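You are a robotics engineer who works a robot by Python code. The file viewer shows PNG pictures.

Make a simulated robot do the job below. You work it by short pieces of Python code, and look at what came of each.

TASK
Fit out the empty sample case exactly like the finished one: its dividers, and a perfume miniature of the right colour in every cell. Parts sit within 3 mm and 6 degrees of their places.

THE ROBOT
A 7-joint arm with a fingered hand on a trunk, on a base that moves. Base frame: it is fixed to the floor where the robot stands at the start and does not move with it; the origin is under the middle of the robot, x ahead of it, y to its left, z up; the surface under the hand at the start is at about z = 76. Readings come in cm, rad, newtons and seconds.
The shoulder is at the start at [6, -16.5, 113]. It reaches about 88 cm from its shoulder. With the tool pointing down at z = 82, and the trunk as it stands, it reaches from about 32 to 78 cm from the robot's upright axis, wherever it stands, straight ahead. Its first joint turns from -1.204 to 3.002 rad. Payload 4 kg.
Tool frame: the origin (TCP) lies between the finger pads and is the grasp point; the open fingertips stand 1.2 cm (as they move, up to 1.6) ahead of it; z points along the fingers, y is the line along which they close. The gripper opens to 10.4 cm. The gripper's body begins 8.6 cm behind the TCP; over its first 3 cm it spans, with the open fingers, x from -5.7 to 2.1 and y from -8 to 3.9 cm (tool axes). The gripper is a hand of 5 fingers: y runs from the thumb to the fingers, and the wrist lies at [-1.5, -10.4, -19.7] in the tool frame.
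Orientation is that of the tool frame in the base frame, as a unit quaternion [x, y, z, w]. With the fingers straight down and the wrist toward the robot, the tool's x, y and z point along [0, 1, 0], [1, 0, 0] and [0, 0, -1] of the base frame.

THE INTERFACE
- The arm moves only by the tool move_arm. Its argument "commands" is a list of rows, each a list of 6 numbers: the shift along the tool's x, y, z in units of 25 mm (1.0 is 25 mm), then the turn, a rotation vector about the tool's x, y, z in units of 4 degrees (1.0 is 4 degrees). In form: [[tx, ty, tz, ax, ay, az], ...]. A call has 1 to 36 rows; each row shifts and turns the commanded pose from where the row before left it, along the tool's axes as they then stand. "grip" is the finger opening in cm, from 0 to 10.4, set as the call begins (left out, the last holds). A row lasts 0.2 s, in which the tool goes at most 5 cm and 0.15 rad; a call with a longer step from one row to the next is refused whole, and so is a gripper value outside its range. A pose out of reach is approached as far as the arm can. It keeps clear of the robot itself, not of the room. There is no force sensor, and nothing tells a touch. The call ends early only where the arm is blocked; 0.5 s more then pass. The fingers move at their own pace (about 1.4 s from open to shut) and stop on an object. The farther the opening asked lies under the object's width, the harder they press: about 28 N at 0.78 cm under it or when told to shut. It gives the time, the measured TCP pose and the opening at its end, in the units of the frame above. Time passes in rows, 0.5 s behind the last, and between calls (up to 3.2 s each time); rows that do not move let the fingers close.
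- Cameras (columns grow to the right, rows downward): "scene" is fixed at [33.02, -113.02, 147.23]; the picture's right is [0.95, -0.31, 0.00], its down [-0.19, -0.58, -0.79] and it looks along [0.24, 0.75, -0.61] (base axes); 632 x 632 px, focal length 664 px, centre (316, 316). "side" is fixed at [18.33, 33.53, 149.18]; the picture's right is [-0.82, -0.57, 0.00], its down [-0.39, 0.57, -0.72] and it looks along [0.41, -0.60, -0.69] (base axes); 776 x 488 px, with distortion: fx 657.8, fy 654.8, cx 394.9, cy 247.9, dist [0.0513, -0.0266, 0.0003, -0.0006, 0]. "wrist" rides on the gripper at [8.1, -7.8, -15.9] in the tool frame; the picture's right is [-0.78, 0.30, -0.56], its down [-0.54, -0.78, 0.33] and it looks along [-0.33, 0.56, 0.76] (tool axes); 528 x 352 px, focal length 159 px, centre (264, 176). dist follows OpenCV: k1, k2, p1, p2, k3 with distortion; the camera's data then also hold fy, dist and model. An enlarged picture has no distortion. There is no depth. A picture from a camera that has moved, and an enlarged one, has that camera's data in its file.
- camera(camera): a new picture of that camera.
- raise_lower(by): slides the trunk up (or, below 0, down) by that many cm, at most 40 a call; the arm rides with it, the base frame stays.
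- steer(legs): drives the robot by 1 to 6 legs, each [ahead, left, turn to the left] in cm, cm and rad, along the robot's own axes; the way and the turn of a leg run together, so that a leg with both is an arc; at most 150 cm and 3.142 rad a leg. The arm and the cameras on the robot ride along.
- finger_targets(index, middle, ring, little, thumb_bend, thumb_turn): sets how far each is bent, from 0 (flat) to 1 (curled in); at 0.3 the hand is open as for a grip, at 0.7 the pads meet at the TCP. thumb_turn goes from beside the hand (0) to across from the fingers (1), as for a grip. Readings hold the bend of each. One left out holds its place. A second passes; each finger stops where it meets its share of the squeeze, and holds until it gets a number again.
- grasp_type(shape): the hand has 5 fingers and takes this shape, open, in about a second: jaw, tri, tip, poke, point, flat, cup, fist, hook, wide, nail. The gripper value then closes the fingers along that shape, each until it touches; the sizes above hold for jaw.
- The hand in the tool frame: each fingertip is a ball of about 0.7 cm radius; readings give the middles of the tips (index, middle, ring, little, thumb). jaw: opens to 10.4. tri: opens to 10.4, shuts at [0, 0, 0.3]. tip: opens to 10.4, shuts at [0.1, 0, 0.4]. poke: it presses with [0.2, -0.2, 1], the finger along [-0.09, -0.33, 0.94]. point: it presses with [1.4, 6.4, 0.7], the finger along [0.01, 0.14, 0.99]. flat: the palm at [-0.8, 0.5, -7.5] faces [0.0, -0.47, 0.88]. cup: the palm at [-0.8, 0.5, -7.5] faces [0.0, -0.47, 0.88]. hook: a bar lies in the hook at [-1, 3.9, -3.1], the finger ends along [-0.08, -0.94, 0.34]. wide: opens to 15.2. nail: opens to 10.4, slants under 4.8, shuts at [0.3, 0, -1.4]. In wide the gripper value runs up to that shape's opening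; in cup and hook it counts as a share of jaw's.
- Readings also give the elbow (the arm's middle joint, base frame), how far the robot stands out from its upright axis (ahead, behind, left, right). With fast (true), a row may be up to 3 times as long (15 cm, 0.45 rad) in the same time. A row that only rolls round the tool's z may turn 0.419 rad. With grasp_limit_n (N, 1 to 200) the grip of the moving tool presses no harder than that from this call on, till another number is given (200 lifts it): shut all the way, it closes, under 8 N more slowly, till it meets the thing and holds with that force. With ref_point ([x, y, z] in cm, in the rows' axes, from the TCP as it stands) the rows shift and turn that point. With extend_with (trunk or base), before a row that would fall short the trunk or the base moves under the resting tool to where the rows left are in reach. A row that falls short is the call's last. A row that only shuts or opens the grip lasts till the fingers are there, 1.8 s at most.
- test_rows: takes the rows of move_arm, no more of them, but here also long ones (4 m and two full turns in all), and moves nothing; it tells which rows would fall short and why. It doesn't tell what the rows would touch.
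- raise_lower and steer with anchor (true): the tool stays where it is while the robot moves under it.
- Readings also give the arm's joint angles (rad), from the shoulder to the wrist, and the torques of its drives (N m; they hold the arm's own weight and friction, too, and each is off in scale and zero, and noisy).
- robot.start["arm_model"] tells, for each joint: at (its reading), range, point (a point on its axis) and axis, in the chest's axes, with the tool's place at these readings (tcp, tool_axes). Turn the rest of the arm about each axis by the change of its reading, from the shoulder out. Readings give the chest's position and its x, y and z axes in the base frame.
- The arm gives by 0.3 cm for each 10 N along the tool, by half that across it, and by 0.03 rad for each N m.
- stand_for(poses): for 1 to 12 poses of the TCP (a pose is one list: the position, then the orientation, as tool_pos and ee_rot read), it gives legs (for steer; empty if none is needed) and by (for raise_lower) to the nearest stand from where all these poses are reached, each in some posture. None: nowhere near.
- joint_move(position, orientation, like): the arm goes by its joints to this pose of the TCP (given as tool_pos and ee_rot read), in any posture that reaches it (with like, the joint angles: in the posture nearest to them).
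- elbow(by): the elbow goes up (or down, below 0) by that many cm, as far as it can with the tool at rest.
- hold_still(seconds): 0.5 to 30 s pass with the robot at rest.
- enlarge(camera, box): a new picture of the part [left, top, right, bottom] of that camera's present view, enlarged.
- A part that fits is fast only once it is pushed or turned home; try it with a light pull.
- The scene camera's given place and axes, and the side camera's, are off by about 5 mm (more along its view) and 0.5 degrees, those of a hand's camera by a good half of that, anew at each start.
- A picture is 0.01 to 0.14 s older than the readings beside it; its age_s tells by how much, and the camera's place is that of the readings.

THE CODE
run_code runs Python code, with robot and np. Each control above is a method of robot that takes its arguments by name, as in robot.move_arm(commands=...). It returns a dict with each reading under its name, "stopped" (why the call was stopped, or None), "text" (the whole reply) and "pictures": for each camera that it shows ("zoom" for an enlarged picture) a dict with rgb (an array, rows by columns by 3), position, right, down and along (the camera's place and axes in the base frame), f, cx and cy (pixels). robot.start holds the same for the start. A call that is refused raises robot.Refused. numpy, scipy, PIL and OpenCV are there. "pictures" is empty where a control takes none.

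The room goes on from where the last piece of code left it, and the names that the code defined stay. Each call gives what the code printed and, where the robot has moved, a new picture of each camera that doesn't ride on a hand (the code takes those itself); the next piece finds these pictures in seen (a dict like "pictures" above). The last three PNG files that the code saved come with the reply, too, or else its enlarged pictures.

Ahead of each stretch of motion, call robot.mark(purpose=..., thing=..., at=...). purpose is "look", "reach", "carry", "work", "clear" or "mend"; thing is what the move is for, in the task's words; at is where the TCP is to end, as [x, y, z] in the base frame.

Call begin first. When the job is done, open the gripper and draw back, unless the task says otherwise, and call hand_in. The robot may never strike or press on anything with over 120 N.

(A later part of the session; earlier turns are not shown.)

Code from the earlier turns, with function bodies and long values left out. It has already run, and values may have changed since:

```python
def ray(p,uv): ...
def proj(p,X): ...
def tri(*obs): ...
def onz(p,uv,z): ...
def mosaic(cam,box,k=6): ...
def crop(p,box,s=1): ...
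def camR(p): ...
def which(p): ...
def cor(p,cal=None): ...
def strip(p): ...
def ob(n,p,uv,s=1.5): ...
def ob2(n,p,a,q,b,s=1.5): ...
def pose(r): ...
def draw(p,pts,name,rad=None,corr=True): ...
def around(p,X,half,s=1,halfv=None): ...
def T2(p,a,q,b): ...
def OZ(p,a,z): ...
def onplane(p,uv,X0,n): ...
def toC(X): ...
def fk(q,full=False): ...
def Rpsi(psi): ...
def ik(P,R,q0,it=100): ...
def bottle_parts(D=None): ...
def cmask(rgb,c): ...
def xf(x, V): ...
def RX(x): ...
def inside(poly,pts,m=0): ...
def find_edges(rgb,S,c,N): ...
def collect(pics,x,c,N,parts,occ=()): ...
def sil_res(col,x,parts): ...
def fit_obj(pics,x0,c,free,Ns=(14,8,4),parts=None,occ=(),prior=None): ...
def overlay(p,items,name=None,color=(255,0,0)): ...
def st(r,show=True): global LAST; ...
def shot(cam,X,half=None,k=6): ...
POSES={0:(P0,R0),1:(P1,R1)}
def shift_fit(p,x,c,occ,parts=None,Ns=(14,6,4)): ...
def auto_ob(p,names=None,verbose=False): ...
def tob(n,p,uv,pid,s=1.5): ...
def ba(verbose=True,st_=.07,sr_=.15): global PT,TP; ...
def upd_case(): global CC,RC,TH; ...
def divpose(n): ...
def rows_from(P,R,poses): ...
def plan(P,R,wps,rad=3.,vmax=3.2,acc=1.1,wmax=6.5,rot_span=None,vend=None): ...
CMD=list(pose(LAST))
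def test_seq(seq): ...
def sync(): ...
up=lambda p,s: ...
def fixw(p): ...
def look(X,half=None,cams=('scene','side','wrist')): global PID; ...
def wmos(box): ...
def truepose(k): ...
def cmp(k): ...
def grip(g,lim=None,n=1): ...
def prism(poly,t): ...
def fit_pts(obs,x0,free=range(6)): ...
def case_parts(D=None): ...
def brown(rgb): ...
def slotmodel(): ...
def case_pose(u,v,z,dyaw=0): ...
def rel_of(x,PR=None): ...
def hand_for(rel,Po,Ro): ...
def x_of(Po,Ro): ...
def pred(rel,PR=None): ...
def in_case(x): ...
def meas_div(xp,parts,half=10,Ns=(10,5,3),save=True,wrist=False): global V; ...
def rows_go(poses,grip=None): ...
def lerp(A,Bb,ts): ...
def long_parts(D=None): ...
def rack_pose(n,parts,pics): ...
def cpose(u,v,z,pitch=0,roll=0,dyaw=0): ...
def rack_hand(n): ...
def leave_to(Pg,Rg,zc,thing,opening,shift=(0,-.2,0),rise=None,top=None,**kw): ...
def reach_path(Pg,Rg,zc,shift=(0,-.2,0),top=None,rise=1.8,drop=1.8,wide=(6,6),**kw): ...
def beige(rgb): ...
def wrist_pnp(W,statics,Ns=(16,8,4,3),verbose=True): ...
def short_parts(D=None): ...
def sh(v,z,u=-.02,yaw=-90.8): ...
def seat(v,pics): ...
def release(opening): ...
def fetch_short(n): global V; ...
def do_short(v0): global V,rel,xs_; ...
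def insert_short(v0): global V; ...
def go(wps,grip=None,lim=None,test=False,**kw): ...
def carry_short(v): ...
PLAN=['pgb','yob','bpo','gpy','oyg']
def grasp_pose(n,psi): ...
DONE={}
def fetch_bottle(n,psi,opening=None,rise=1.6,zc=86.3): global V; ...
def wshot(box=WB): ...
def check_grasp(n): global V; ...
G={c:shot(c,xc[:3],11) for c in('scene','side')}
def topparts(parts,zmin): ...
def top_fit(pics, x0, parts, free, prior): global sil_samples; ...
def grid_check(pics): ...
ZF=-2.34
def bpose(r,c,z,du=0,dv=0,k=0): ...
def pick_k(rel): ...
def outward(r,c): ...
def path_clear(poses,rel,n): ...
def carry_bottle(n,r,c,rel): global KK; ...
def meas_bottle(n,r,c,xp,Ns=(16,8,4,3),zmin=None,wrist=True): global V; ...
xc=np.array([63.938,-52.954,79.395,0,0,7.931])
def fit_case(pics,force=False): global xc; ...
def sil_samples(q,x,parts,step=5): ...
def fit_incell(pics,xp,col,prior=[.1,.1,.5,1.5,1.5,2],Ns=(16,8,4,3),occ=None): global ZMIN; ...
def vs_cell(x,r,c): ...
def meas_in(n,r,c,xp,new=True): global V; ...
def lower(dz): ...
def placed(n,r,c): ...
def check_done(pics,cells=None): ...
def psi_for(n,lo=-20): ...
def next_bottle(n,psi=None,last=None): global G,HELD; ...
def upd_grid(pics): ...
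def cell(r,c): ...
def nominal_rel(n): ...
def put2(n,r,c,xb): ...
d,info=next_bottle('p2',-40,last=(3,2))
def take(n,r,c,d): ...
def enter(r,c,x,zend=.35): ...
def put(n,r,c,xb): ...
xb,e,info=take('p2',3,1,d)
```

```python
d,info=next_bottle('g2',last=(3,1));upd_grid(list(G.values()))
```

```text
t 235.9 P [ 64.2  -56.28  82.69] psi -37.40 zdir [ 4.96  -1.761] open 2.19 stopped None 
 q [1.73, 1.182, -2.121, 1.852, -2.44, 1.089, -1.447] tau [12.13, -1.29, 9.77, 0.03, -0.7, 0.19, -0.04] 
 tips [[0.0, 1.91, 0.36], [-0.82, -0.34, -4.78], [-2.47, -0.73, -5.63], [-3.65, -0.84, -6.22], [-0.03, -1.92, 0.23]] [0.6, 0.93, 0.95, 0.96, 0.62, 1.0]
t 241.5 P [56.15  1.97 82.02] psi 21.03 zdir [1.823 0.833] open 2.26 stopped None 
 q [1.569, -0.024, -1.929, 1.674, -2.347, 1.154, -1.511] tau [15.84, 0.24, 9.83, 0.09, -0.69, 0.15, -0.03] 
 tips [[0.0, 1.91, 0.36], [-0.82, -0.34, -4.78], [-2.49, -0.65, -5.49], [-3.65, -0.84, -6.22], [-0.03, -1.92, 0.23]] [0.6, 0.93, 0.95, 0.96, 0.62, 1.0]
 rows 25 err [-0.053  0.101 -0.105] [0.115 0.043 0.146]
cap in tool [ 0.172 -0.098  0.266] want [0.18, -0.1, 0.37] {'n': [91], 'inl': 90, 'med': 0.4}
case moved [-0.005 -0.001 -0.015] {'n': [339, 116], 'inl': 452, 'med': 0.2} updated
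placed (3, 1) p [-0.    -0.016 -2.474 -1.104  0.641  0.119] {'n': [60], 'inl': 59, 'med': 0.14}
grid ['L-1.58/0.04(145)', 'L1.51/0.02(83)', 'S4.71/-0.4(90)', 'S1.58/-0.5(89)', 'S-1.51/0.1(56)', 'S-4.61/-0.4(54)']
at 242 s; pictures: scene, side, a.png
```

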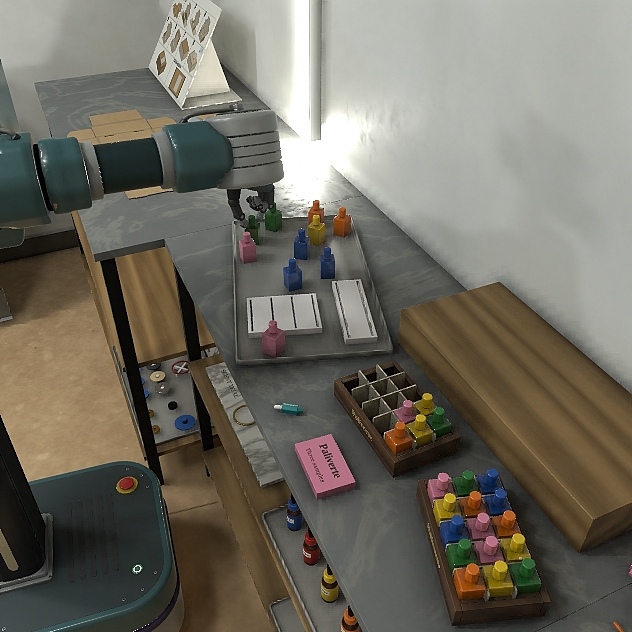

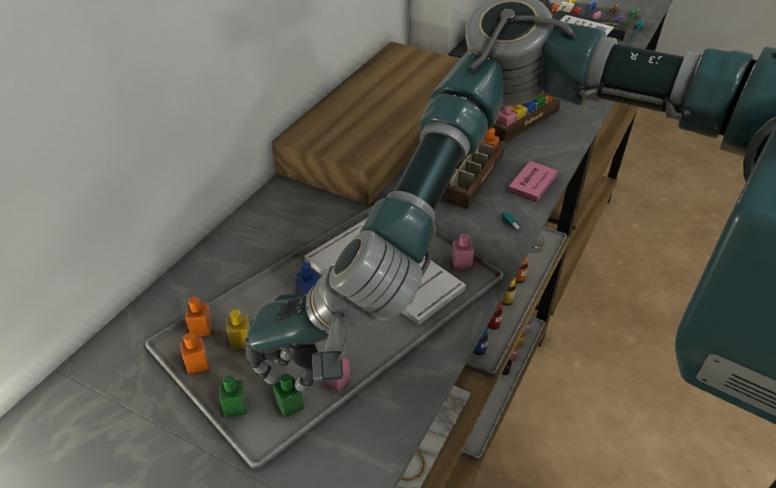

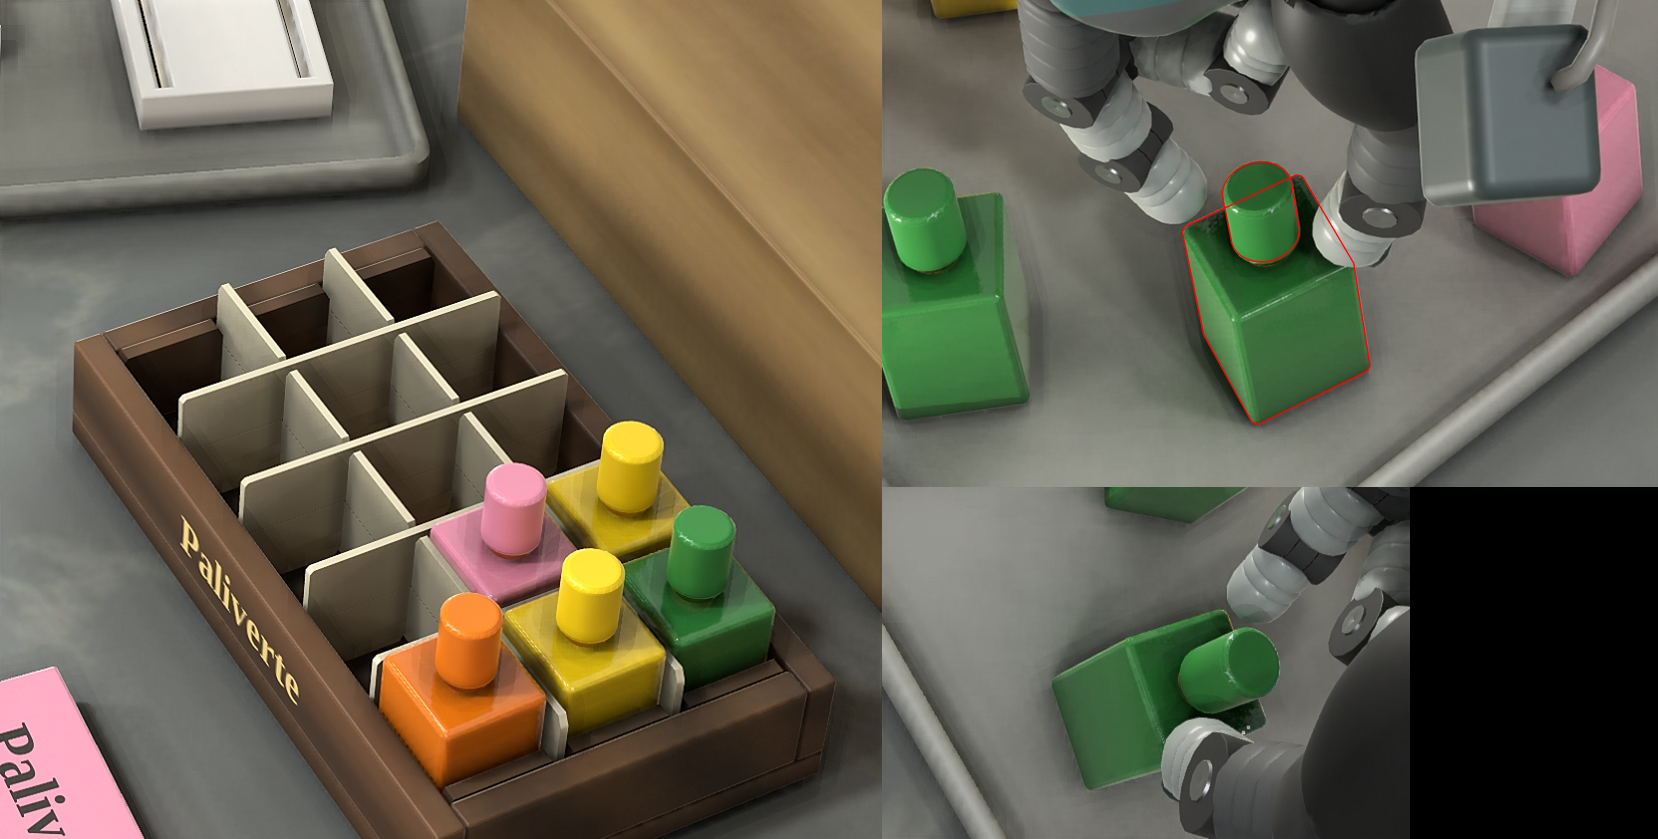

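```python
xb,e,info=take('g2',3,0,d)
```

```text
off [-0.032  0.026  0.   ]
t 243.5 P [56.14  1.97 82.02] psi 21.03 zdir [1.823 0.833] open 1.26 stopped None 
 q [1.569, -0.024, -1.929, 1.674, -2.347, 1.154, -1.511] tau [16.11, 0.61, 9.97, 0.15, -0.71, 0.14, -0.04] 
 tips [[0.17, 1.27, 0.37], [-0.83, -0.33, -5.68], [-2.43, -0.71, -6.24], [-3.55, -0.69, -6.85], [-0.04, -1.25, 0.25]] [0.66, 0.99, 1.0, 1.0, 0.65, 1.0]
clearance 0.5093787591191759 88.5 5
t 249.6 P [ 61.02 -56.66  87.27] psi -37.13 zdir [ 2.864 -2.158] open 1.24 stopped None 
 q [1.829, 1.29, -2.077, 1.983, -2.353, 1.218, -1.574] tau [11.17, -2.54, 10.32, 0.25, -0.73, 0.15, -0.04] 
 tips [[0.07, 1.05, 0.22], [-0.82, -0.19, -5.78], [-2.51, -0.5, -6.47], [-3.76, -0.63, -7.05], [0.17, -1.33, 0.3]] [0.67, 1.0, 1.0, 1.0, 0.66, 1.0]
 rows 28 err [-0.06   0.047  0.027] [-0.047 -0.075  0.238]
case moved [ 0.004 -0.009 -0.022] {'n': [138, 71], 'inl': 204, 'med': 0.14} 
bottle vs cell [-0.136 -0.186  2.301 -1.96  -1.589 -0.746] {'n': [51, 77], 'inl': 122, 'med': 0.3} vs pred [ 0.01  -0.187  0.101 -1.722 -1.844 -0.446]
at 250 s; pictures: scene, side, a.png
```

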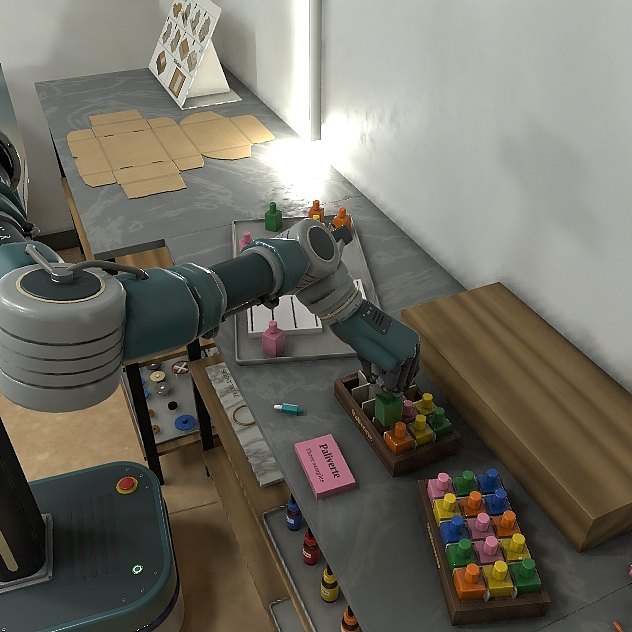

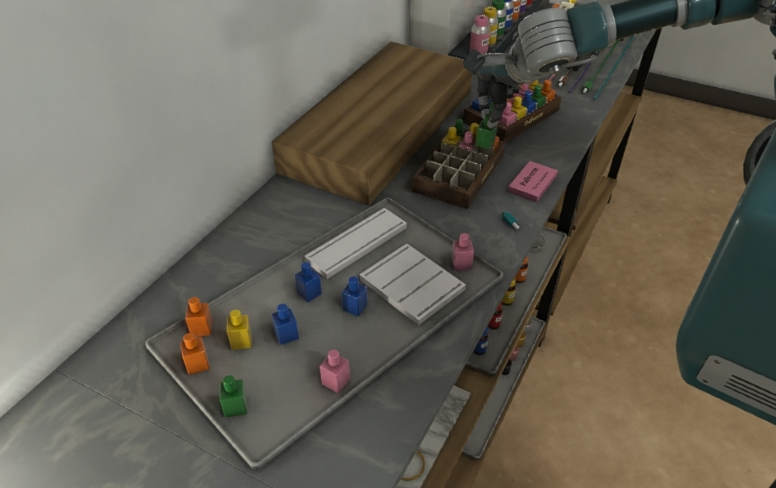

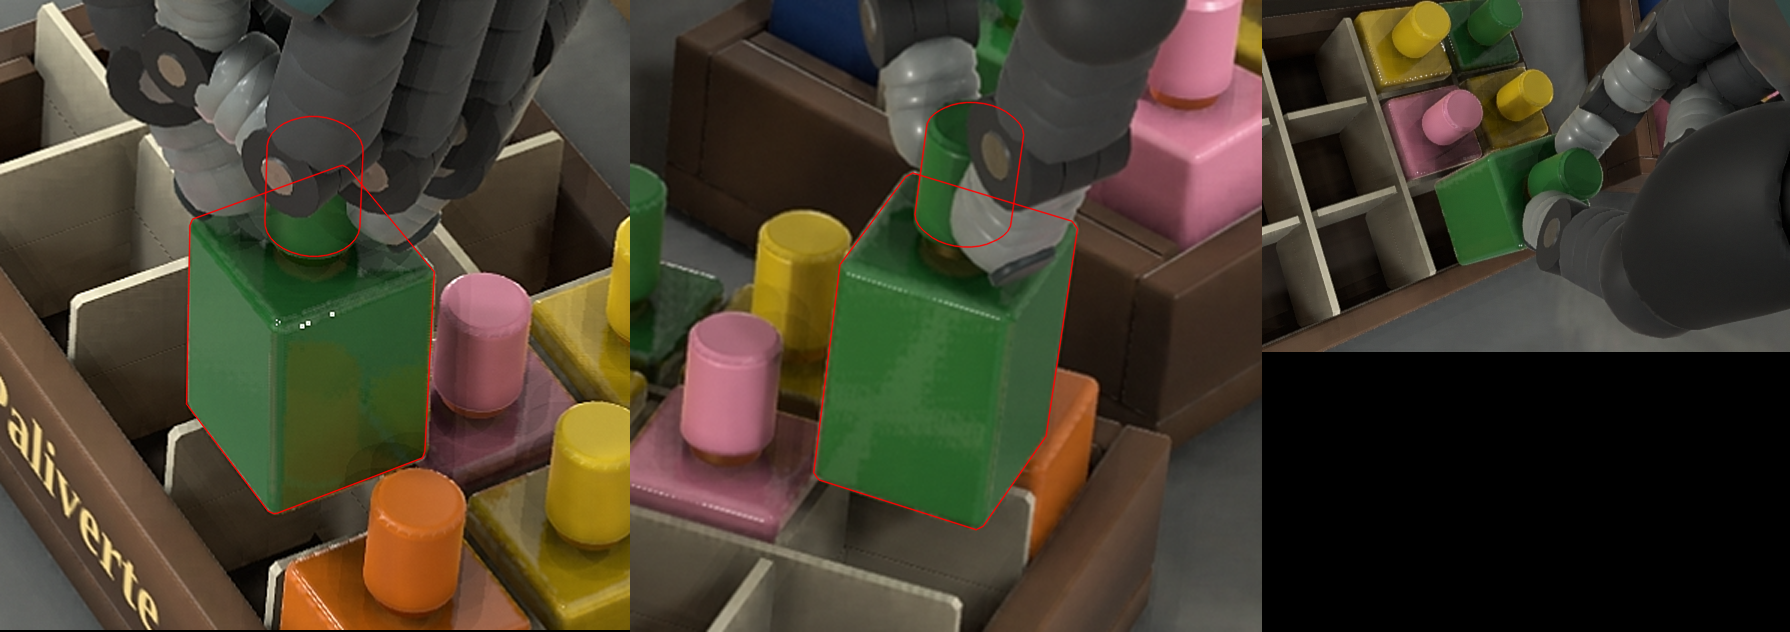

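```python
ok=put2('g2',3,0,xb)
print(ok)
```

```text
case moved [ 0.005 -0.009 -0.011] {'n': [136, 69], 'inl': 199, 'med': 0.12} 
bottle vs cell [-0.136 -0.196  2.31  -1.89  -1.596 -0.685] {'n': [45, 75], 'inl': 116, 'med': 0.33} vs pred [ 0.001 -0.01   0.009  0.07   0.003  0.061]
t 252.7 P [ 61.28 -56.55  85.32] psi -37.18 zdir [ 0.766 -0.77 ] open 1.2 stopped None 
 q [1.82, 1.253, -2.117, 1.929, -2.318, 1.168, -1.569] tau [11.15, -2.77, 10.11, -0.03, -0.79, 0.05, 0.0] 
 tips [[0.06, 1.11, 0.3], [-0.85, -0.3, -5.84], [-2.48, -0.37, -6.46], [-3.76, -0.63, -7.05], [0.08, -1.31, 0.25]] [0.67, 1.0, 1.0, 1.0, 0.66, 1.0]
 rows 9 err [-0.106  0.1    0.042] [-0.301  0.175 -0.196]
in cell [ 0.065  0.087  0.294 -0.215  0.42  -0.953] {'n': [35, 76], 'inl': 94, 'med': 0.21} vs pred [ 0.032  0.092 -0.056 -0.27   0.386 -0.653]
corr 0 0.0
t 254.9 P [ 61.3  -56.65  82.61] psi -37.18 zdir [ 0.766 -0.77 ] open 1.2 stopped None 
 q [1.758, 1.234, -2.129, 1.904, -2.368, 1.124, -1.518] tau [11.42, -2.07, 9.94, 0.02, -0.78, 0.13, 0.01] 
 tips [[0.06, 1.11, 0.3], [-0.85, -0.3, -5.84], [-2.48, -0.37, -6.46], [-3.76, -0.63, -7.05], [0.08, -1.31, 0.25]] [0.67, 1.0, 1.0, 1.0, 0.66, 1.0]
 rows 7 err [-0.086  0.    -0.094] [-0.301  0.175 -0.196]
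in cell [-0.032  0.053 -2.292  0.423  1.536 -1.564] {'n': [3, 28], 'inl': 29, 'med': 0.3} vs pred [-0.091 -0.046 -0.012  0.478  1.194 -0.611]
True
at 255 s; pictures: scene, side, a.png
```

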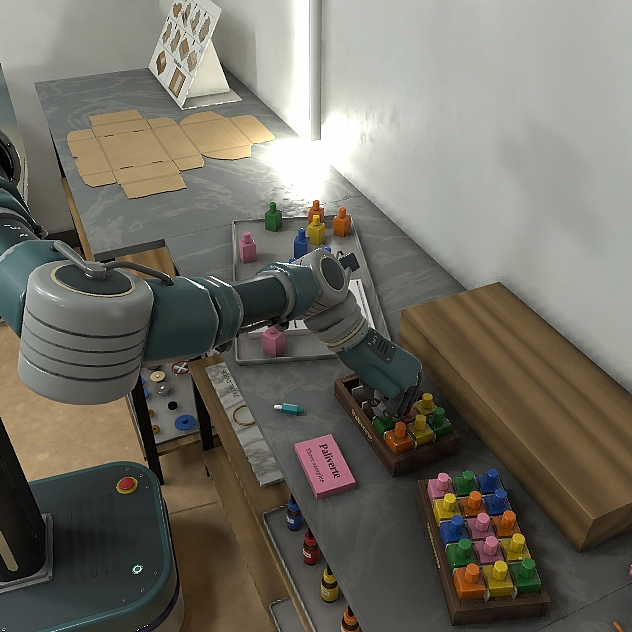

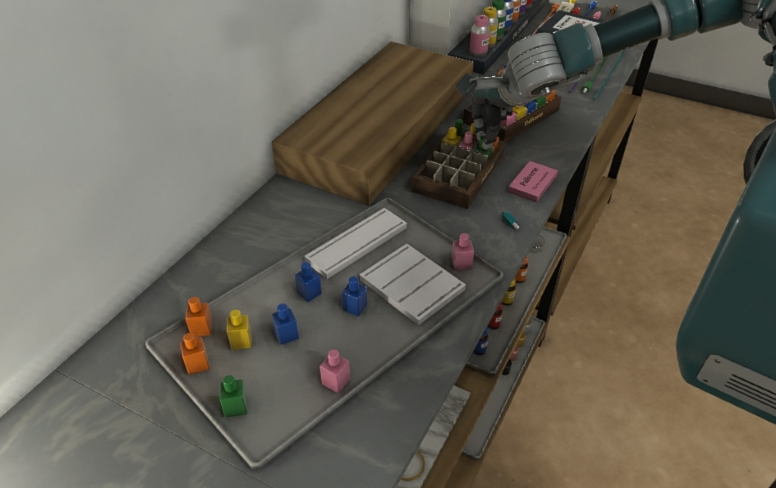

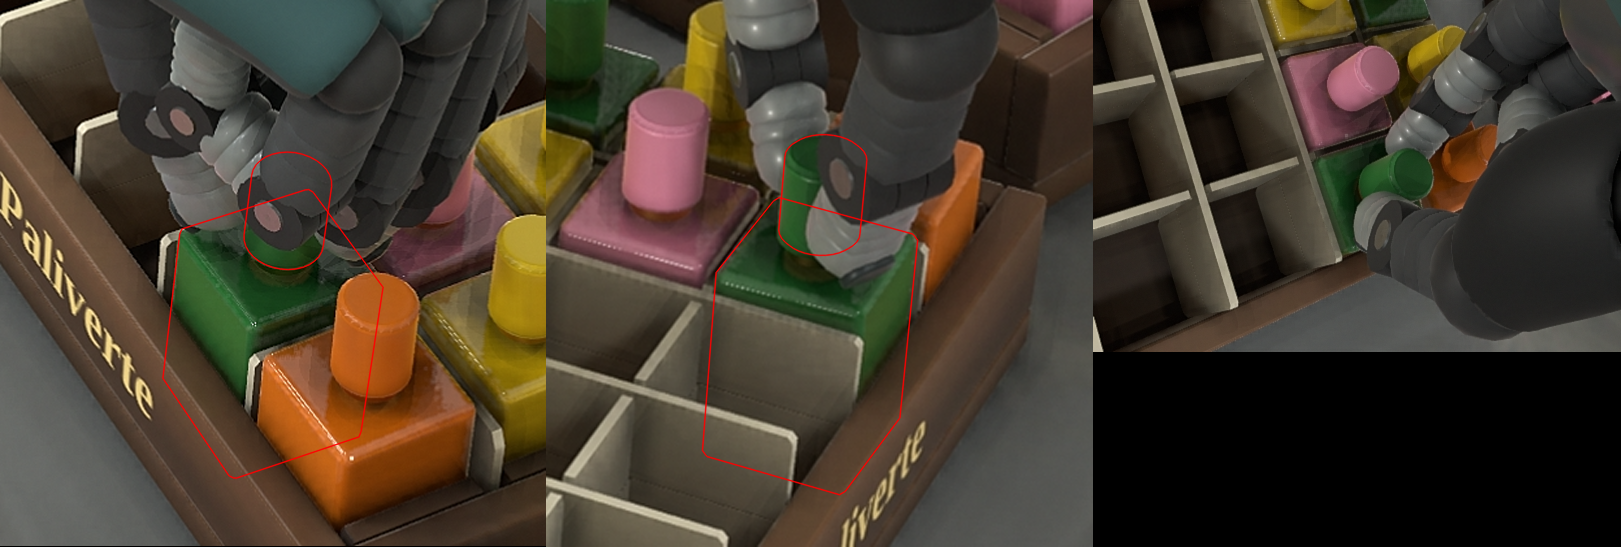

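```python
d,info=next_bottle('o2', None, last=(3,0)); upd_grid(list(G.values()))
```

```text
t 256.9 P [ 61.32 -56.65  82.65] psi -37.18 zdir [ 0.766 -0.77 ] open 2.24 stopped None 
 q [1.759, 1.234, -2.129, 1.904, -2.368, 1.124, -1.518] tau [11.28, -1.48, 9.77, 0.3, -0.67, 0.16, -0.03] 
 tips [[-0.01, 1.79, 0.48], [-0.89, -0.4, -5.03], [-2.4, -0.59, -5.87], [-3.67, -0.64, -6.47], [0.08, -1.9, 0.34]] [0.61, 0.95, 0.97, 0.97, 0.62, 1.0]
t 262.7 P [74.53 -0.54 82.  ] psi -4.78 zdir [ 1.781 -0.074] open 2.23 stopped None 
 q [1.401, -0.175, -1.681, 0.899, -2.327, 1.194, -1.777] tau [19.27, -0.68, 7.44, 0.36, -0.63, -0.11, -0.07] 
 tips [[-0.01, 1.79, 0.48], [-0.9, -0.36, -4.74], [-2.51, -0.72, -5.58], [-3.74, -0.89, -6.22], [0.08, -1.9, 0.34]] [0.61, 0.93, 0.95, 0.96, 0.61, 1.0]
 rows 24 err [-0.097  0.109 -0.125] [ 0.092  0.212 -0.129]
cap in tool [ 0.208 -0.026  0.249] want [0.18, -0.1, 0.37] {'n': [102], 'inl': 101, 'med': 0.53}
case moved [ 0.    -0.002  0.014] {'n': [340, 135], 'inl': 467, 'med': 0.2} updated
placed (3, 0) g [ 0.028 -0.018 -2.372 -0.597  0.084  1.179] {'n': [45], 'inl': 42, 'med': 0.41}
grid ['L-1.57/0.03(125)', 'L1.51/0.03(101)', 'S4.70/-0.4(103)', 'S1.58/-0.5(66)', 'S-1.50/-0.5(41)', 'S-4.61/-0.2(32)']
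at 263 s; pictures: scene, side, a.png
```

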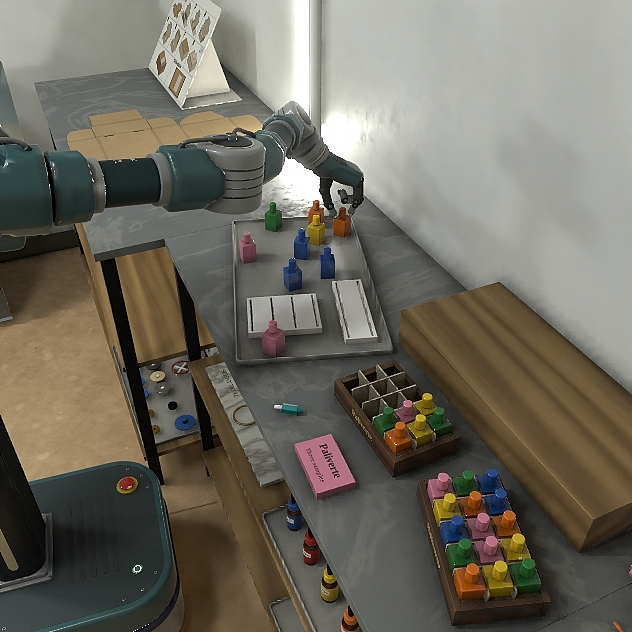

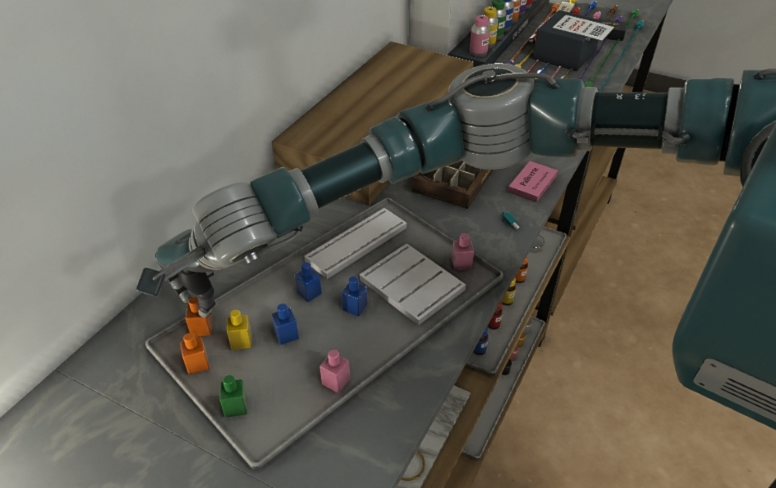

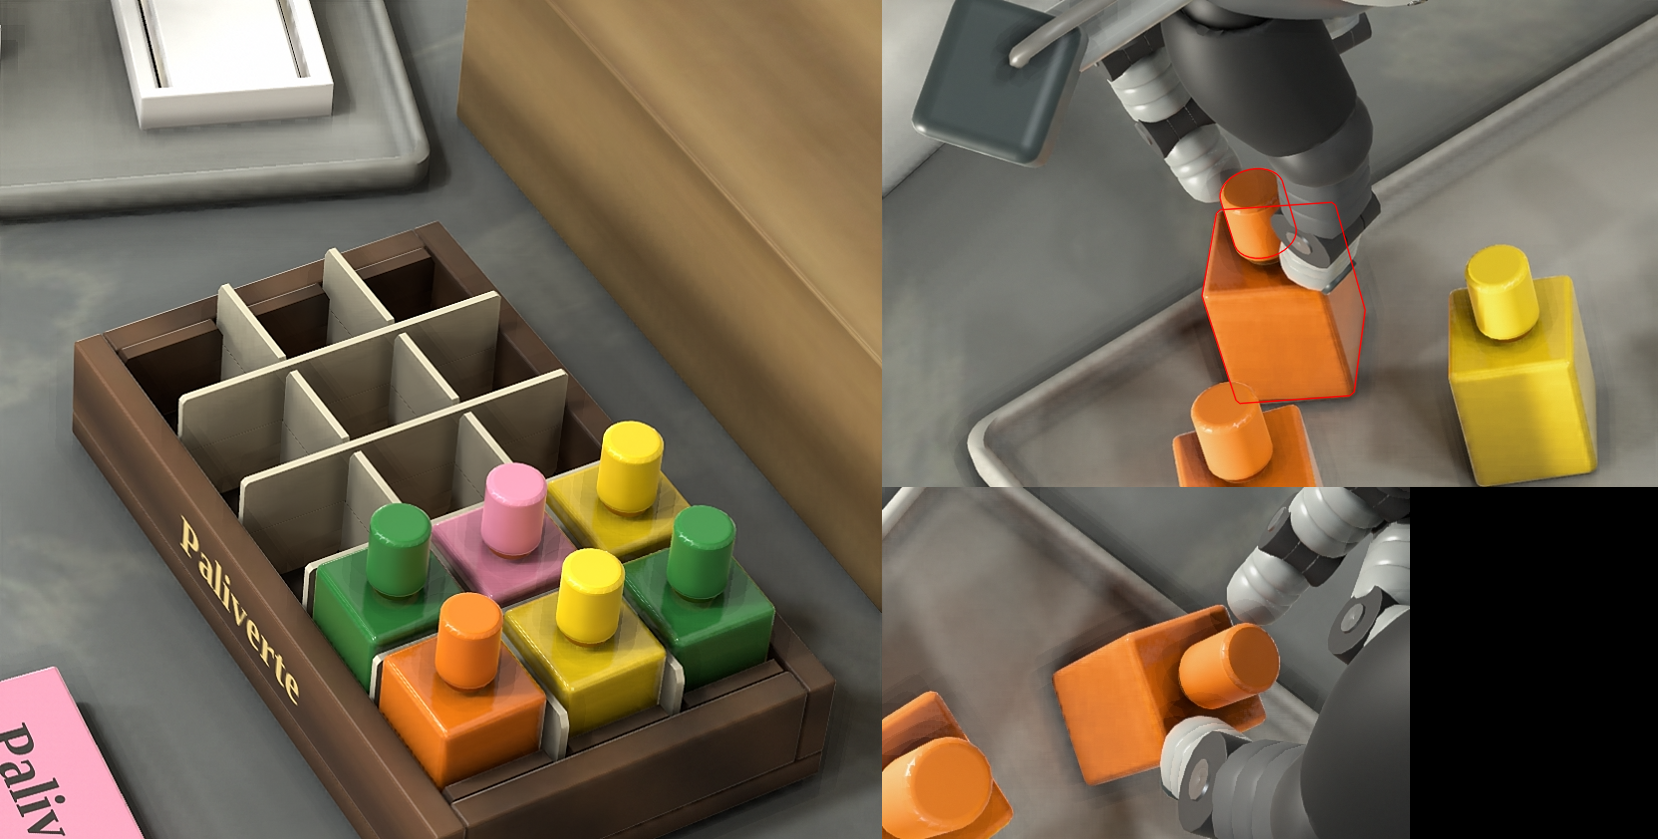

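```python
xb,e,info=take('o2',2,2,d)
```

```text
off [-0.001  0.103  0.   ]
t 264.5 P [74.52 -0.53 81.98] psi -4.78 zdir [ 1.781 -0.074] open 1.3 stopped None 
 q [1.401, -0.175, -1.681, 0.899, -2.327, 1.194, -1.777] tau [19.31, -0.88, 7.38, 0.41, -0.72, -0.06, -0.03] 
 tips [[0.11, 1.13, 0.23], [-0.76, -0.35, -5.42], [-2.44, -0.67, -6.16], [-3.59, -0.64, -6.71], [-0.02, -1.29, 0.24]] [0.67, 0.97, 0.99, 1.0, 0.65, 1.0]
clearance 0.4737997796182749 88.5 5
t 270.8 P [ 66.91 -52.78  87.3 ] psi -37.23 zdir [ 2.812 -2.059] open 1.29 stopped None 
 q [1.445, 1.105, -1.62, 1.805, -2.382, 1.326, -1.635] tau [13.79, 2.29, 10.77, 0.52, -0.78, 0.06, -0.03] 
 tips [[0.11, 1.13, 0.23], [-0.79, -0.2, -5.82], [-2.53, -0.43, -6.66], [-3.67, -0.54, -7.11], [-0.02, -1.29, 0.24]] [0.67, 1.0, 1.0, 1.0, 0.65, 1.0]
 rows 27 err [-0.117  0.001  0.057] [ 0.057 -0.027  0.123]
case moved [0.002 0.003 0.001] {'n': [59, 81], 'inl': 139, 'med': 0.24} 
bottle vs cell [ 0.071 -0.006  2.383 -0.547 -0.513  1.245] {'n': [86, 82], 'inl': 165, 'med': 0.38} vs pred [-0.048 -0.013  0.183 -0.471 -0.583  1.545]
at 271 s; pictures: scene, side, a.png
```

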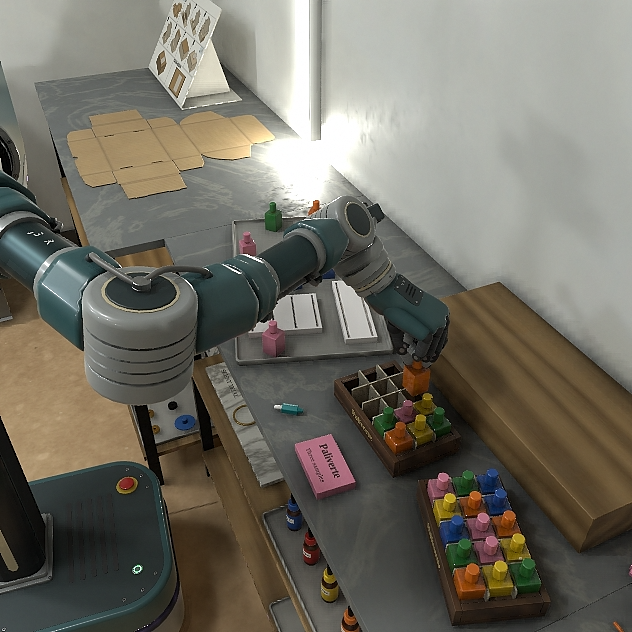

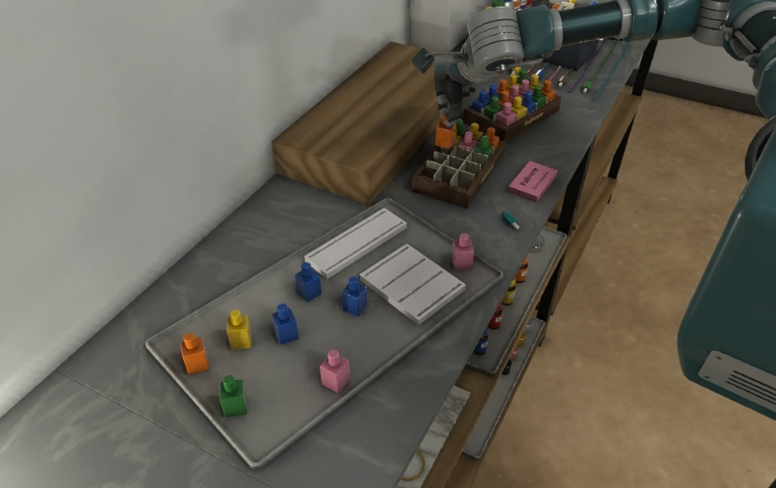

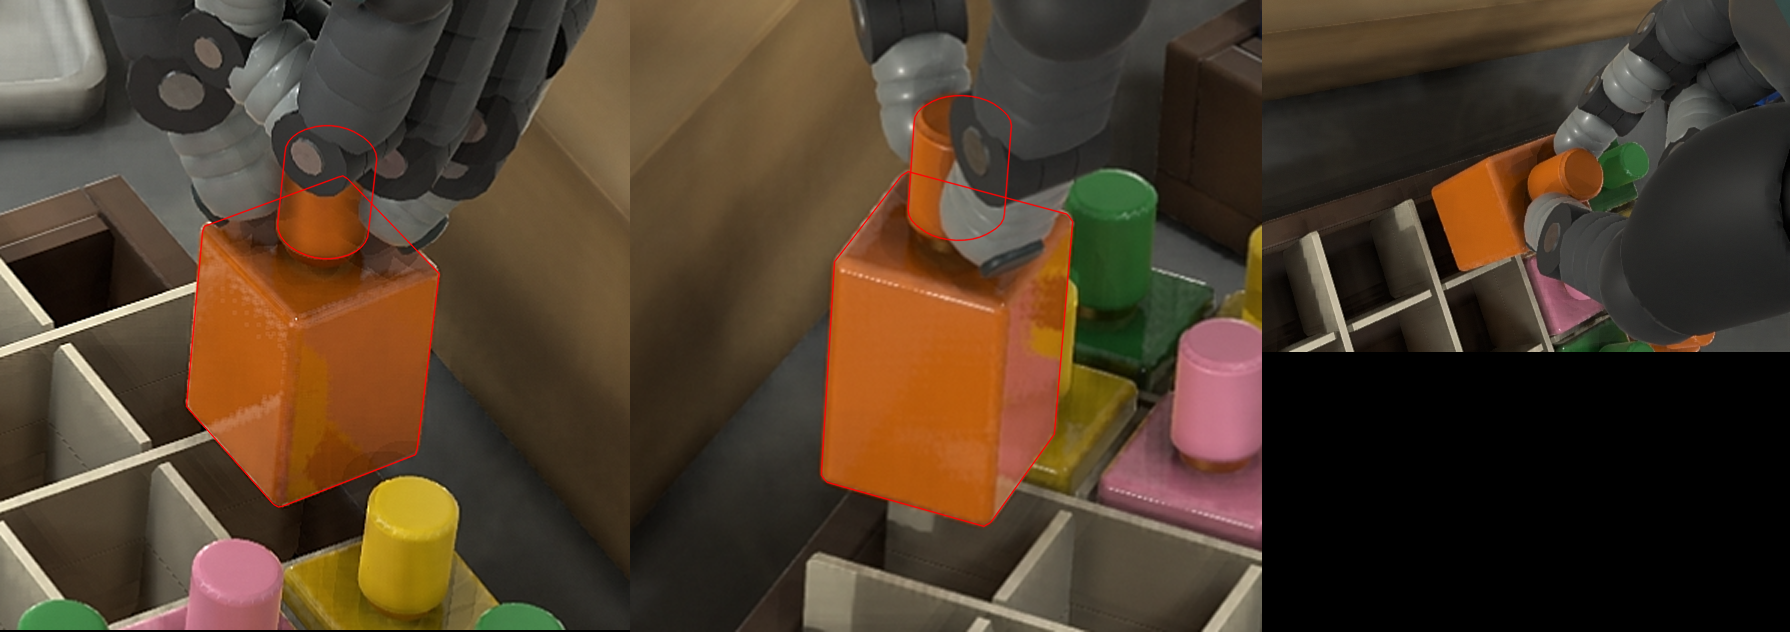

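```python
ok=put2('o2',2,2,xb)
print(ok)
```

```text
case moved [0.002 0.003 0.003] {'n': [59, 76], 'inl': 134, 'med': 0.24} 
bottle vs cell [ 0.071  0.004  2.38  -0.603 -0.484  1.299] {'n': [85, 82], 'inl': 161, 'med': 0.41} vs pred [-0.001  0.011 -0.003 -0.059  0.021  0.053]
t 273.9 P [ 66.82 -52.67  85.16] psi -38.91 zdir [ 1.914 -1.879] open 1.29 stopped None 
 q [1.41, 1.084, -1.628, 1.777, -2.395, 1.319, -1.597] tau [13.75, 2.61, 10.51, 0.82, -0.83, 0.04, 0.02] 
 tips [[0.11, 1.13, 0.23], [-0.79, -0.2, -5.82], [-2.53, -0.43, -6.66], [-3.67, -0.54, -7.11], [-0.02, -1.29, 0.24]] [0.67, 1.0, 1.0, 1.0, 0.65, 1.0]
 rows 9 err [-0.162  0.179 -0.05 ] [-0.226  0.261  0.023]
in cell [-0.102  0.123  0.302  0.552  0.298 -0.994] {'n': [51, 69], 'inl': 112, 'med': 0.44} vs pred [-0.098  0.11  -0.048  0.505  0.371 -0.694]
corr 0 0.0
t 276.1 P [ 66.82 -52.71  82.61] psi -38.91 zdir [ 1.914 -1.879] open 1.29 stopped None 
 q [1.363, 1.068, -1.644, 1.749, -2.435, 1.279, -1.564] tau [13.88, 2.33, 10.42, 0.44, -0.85, 0.09, 0.01] 
 tips [[0.11, 1.13, 0.23], [-0.79, -0.2, -5.82], [-2.53, -0.43, -6.66], [-3.67, -0.54, -7.11], [-0.02, -1.29, 0.24]] [0.67, 1.0, 1.0, 1.0, 0.65, 1.0]
 rows 7 err [-0.162  0.139 -0.018] [-0.226  0.261  0.023]
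in cell [ 0.038 -0.059 -2.369  0.121  0.193 -0.927] {'n': [7, 30], 'inl': 32, 'med': 0.27} vs pred [ 0.164 -0.161 -0.089 -0.412 -0.163  0.067]
True
at 277 s; pictures: scene, side, a.png
```

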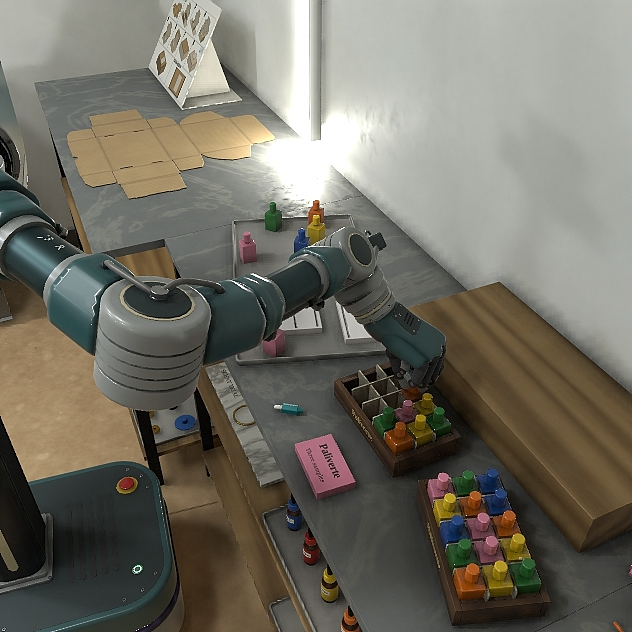

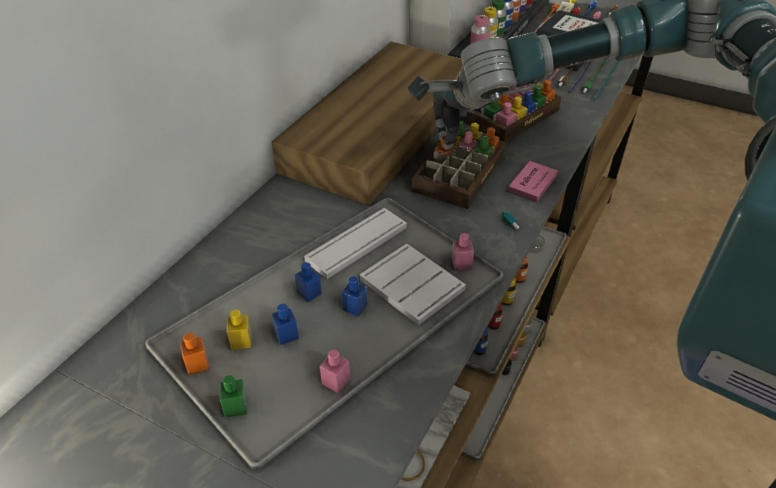

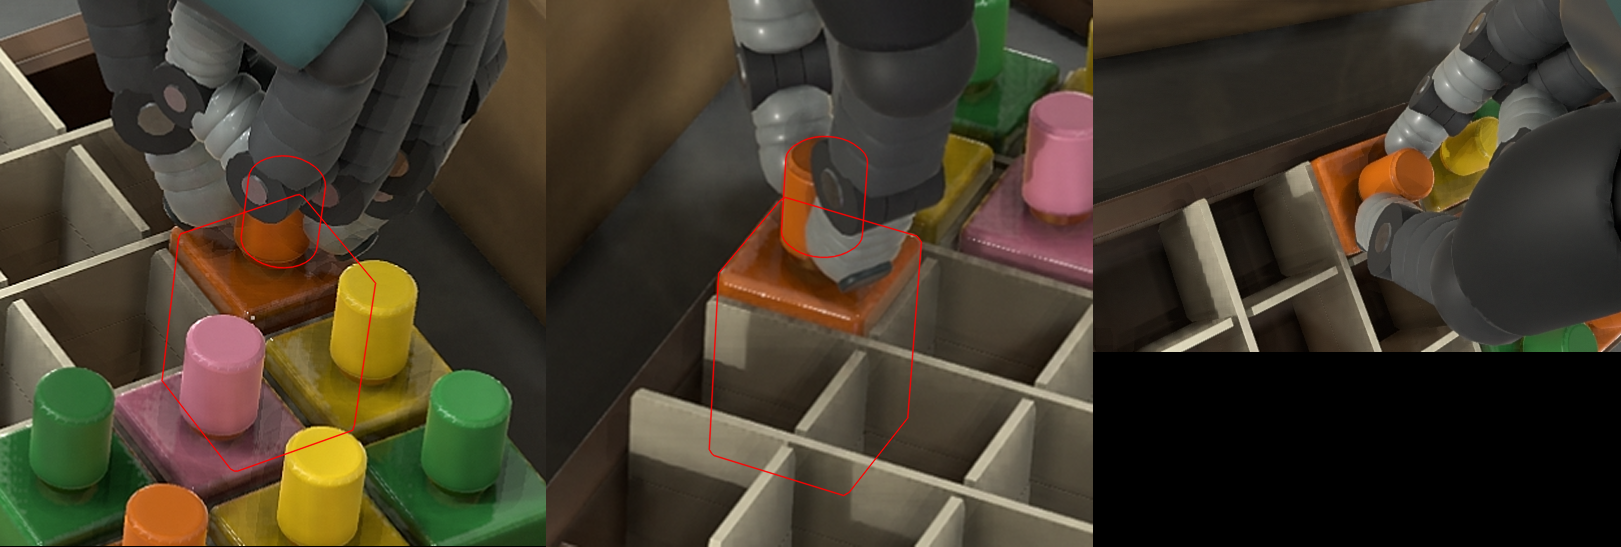

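```python
d,info=next_bottle('p1', None, last=(2,2)); upd_grid(list(G.values()))
```

```text
t 278.1 P [ 66.83 -52.72  82.65] psi -38.91 zdir [ 1.914 -1.879] open 2.36 stopped None 
 q [1.365, 1.068, -1.644, 1.749, -2.435, 1.279, -1.564] tau [13.52, 2.55, 10.18, 0.62, -0.73, 0.14, -0.03] 
 tips [[0.03, 1.78, 0.41], [-0.86, -0.23, -5.03], [-2.47, -0.84, -5.77], [-3.59, -0.8, -6.31], [-0.03, -1.86, 0.31]] [0.61, 0.95, 0.97, 0.97, 0.61, 1.0]
t 282.2 P [ 51.17 -32.6   82.23] psi -4.29 zdir [ 1.853 -0.313] open 2.38 stopped None 
 q [1.279, 1.005, -1.726, 2.374, -2.663, 1.4, -1.534] tau [10.64, 2.22, 7.83, 1.66, -0.77, 0.1, -0.02] 
 tips [[0.03, 1.78, 0.41], [-0.89, -0.36, -4.75], [-2.47, -0.73, -5.49], [-3.56, -0.77, -6.23], [-0.03, -1.86, 0.31]] [0.61, 0.93, 0.95, 0.96, 0.61, 1.0]
 rows 18 err [-0.22   0.185  0.105] [-0.163  0.141 -0.092]
cap in tool [ 0.159 -0.047  0.468] want [0.18, -0.1, 0.37] {'n': [102], 'inl': 67, 'med': 0.52}
case moved [ 0.002  0.002 -0.013] {'n': [326, 137], 'inl': 443, 'med': 0.24} updated
placed (2, 2) o [-0.015  0.021 -2.29  -0.148 -0.137 -1.11 ] {'n': [50, 63], 'inl': 110, 'med': 0.23}
grid ['L-1.57/0.03(143)', 'L1.50/0.03(140)', 'S4.70/-0.5(111)', 'S1.58/-0.1(93)', 'S-1.50/-0.5(94)', 'S-4.62/-0.3(42)']
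at 283 s; pictures: scene, side, a.png
```

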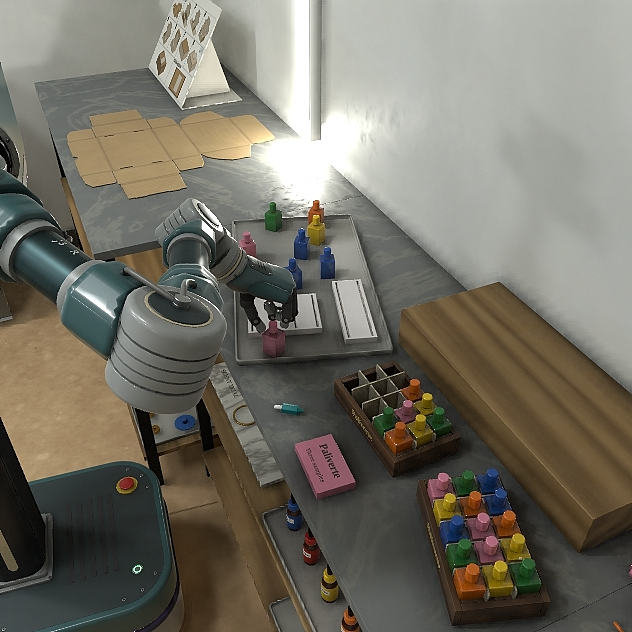

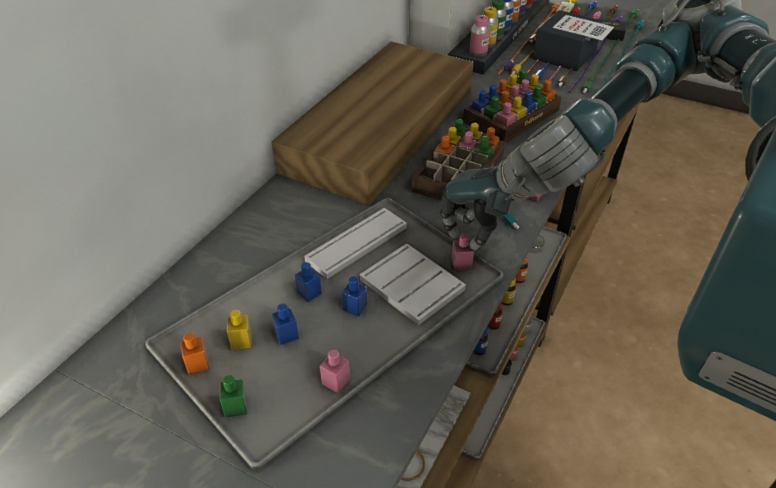

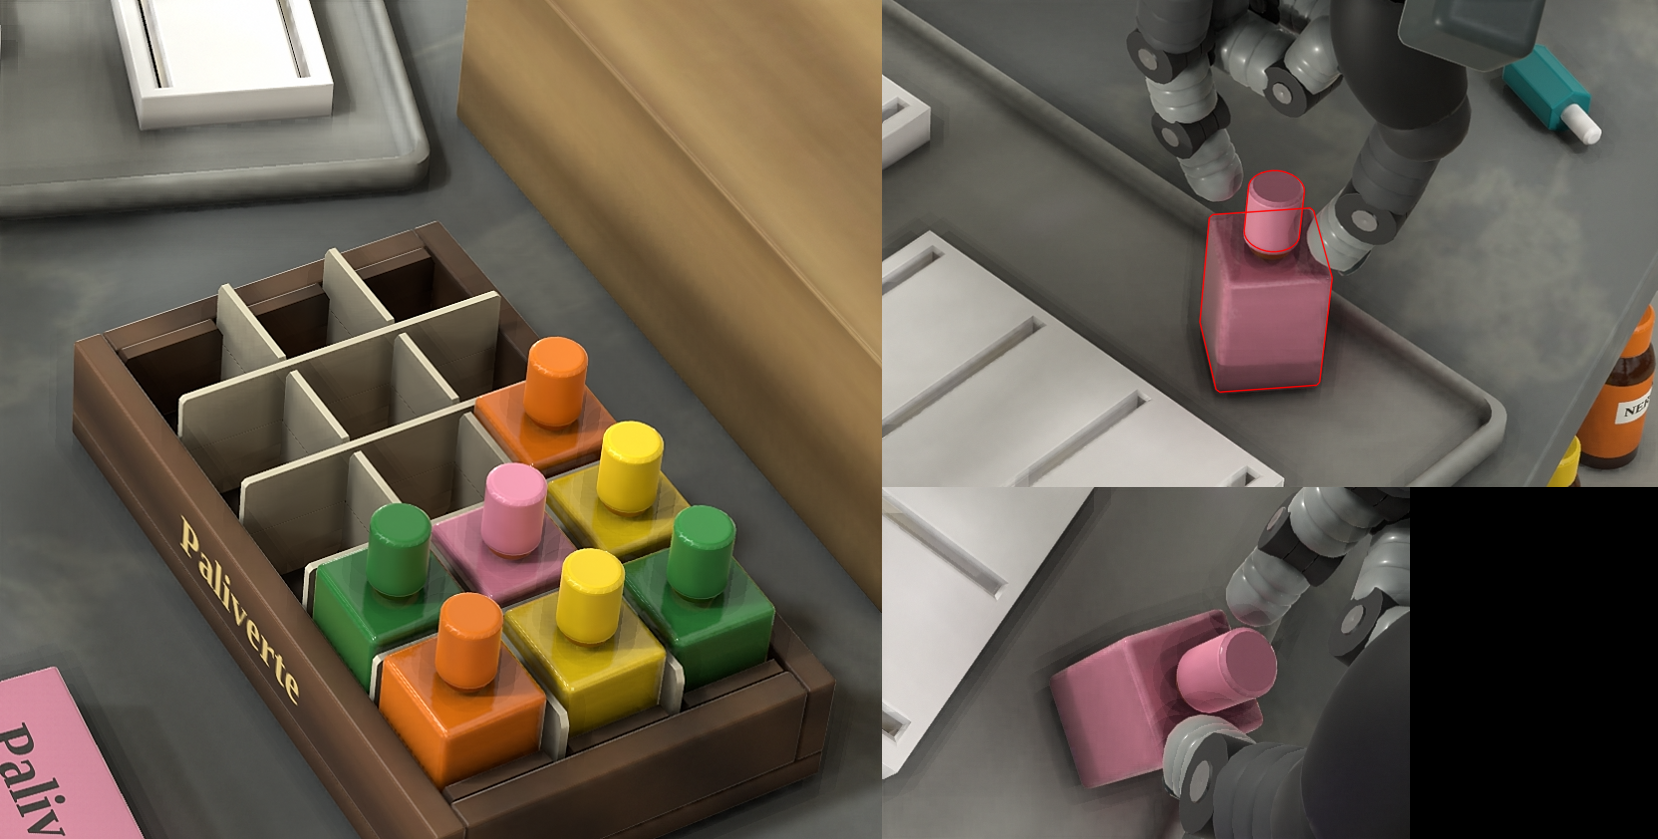

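```python
xb,e,info=take('p1',2,1,d)
```

```text
off [0.005 0.027 0.   ]
t 284.2 P [ 51.17 -32.61  82.22] psi -4.29 zdir [ 1.853 -0.313] open 1.38 stopped None 
 q [1.279, 1.005, -1.726, 2.374, -2.663, 1.4, -1.534] tau [10.89, 2.22, 8.23, 1.81, -0.79, 0.16, -0.04] 
 tips [[0.13, 1.08, 0.27], [-0.81, -0.16, -5.44], [-2.52, -0.68, -6.22], [-3.63, -0.66, -6.68], [0.01, -1.35, 0.21]] [0.67, 0.97, 0.99, 1.0, 0.65, 1.0]
clearance 0.47117847321632755 88.5 5
t 288.8 P [ 63.65 -53.11  87.16] psi -37.13 zdir [ 2.813 -2.055] open 1.39 stopped None 
 q [1.407, 1.187, -1.593, 1.92, -2.409, 1.347, -1.609] tau [12.4, 2.09, 10.59, 0.54, -0.8, 0.12, 0.0] 
 tips [[0.13, 1.08, 0.27], [-0.81, -0.18, -5.94], [-2.44, -0.35, -6.46], [-3.72, -0.58, -6.98], [0.11, -1.24, 0.15]] [0.67, 1.0, 1.0, 1.0, 0.65, 1.0]
 rows 21 err [-0.171  0.089 -0.083] [ 0.056 -0.024  0.239]
case moved [ 0.005 -0.002 -0.033] {'n': [94, 114], 'inl': 187, 'med': 0.2} 
bottle vs cell [ 0.057  0.069  2.217 -0.563 -1.649 -2.248] {'n': [84, 83], 'inl': 153, 'med': 0.5} vs pred [ 0.047  0.076  0.017 -0.33  -1.711 -1.948]
at 289 s; pictures: scene, side, a.png
```

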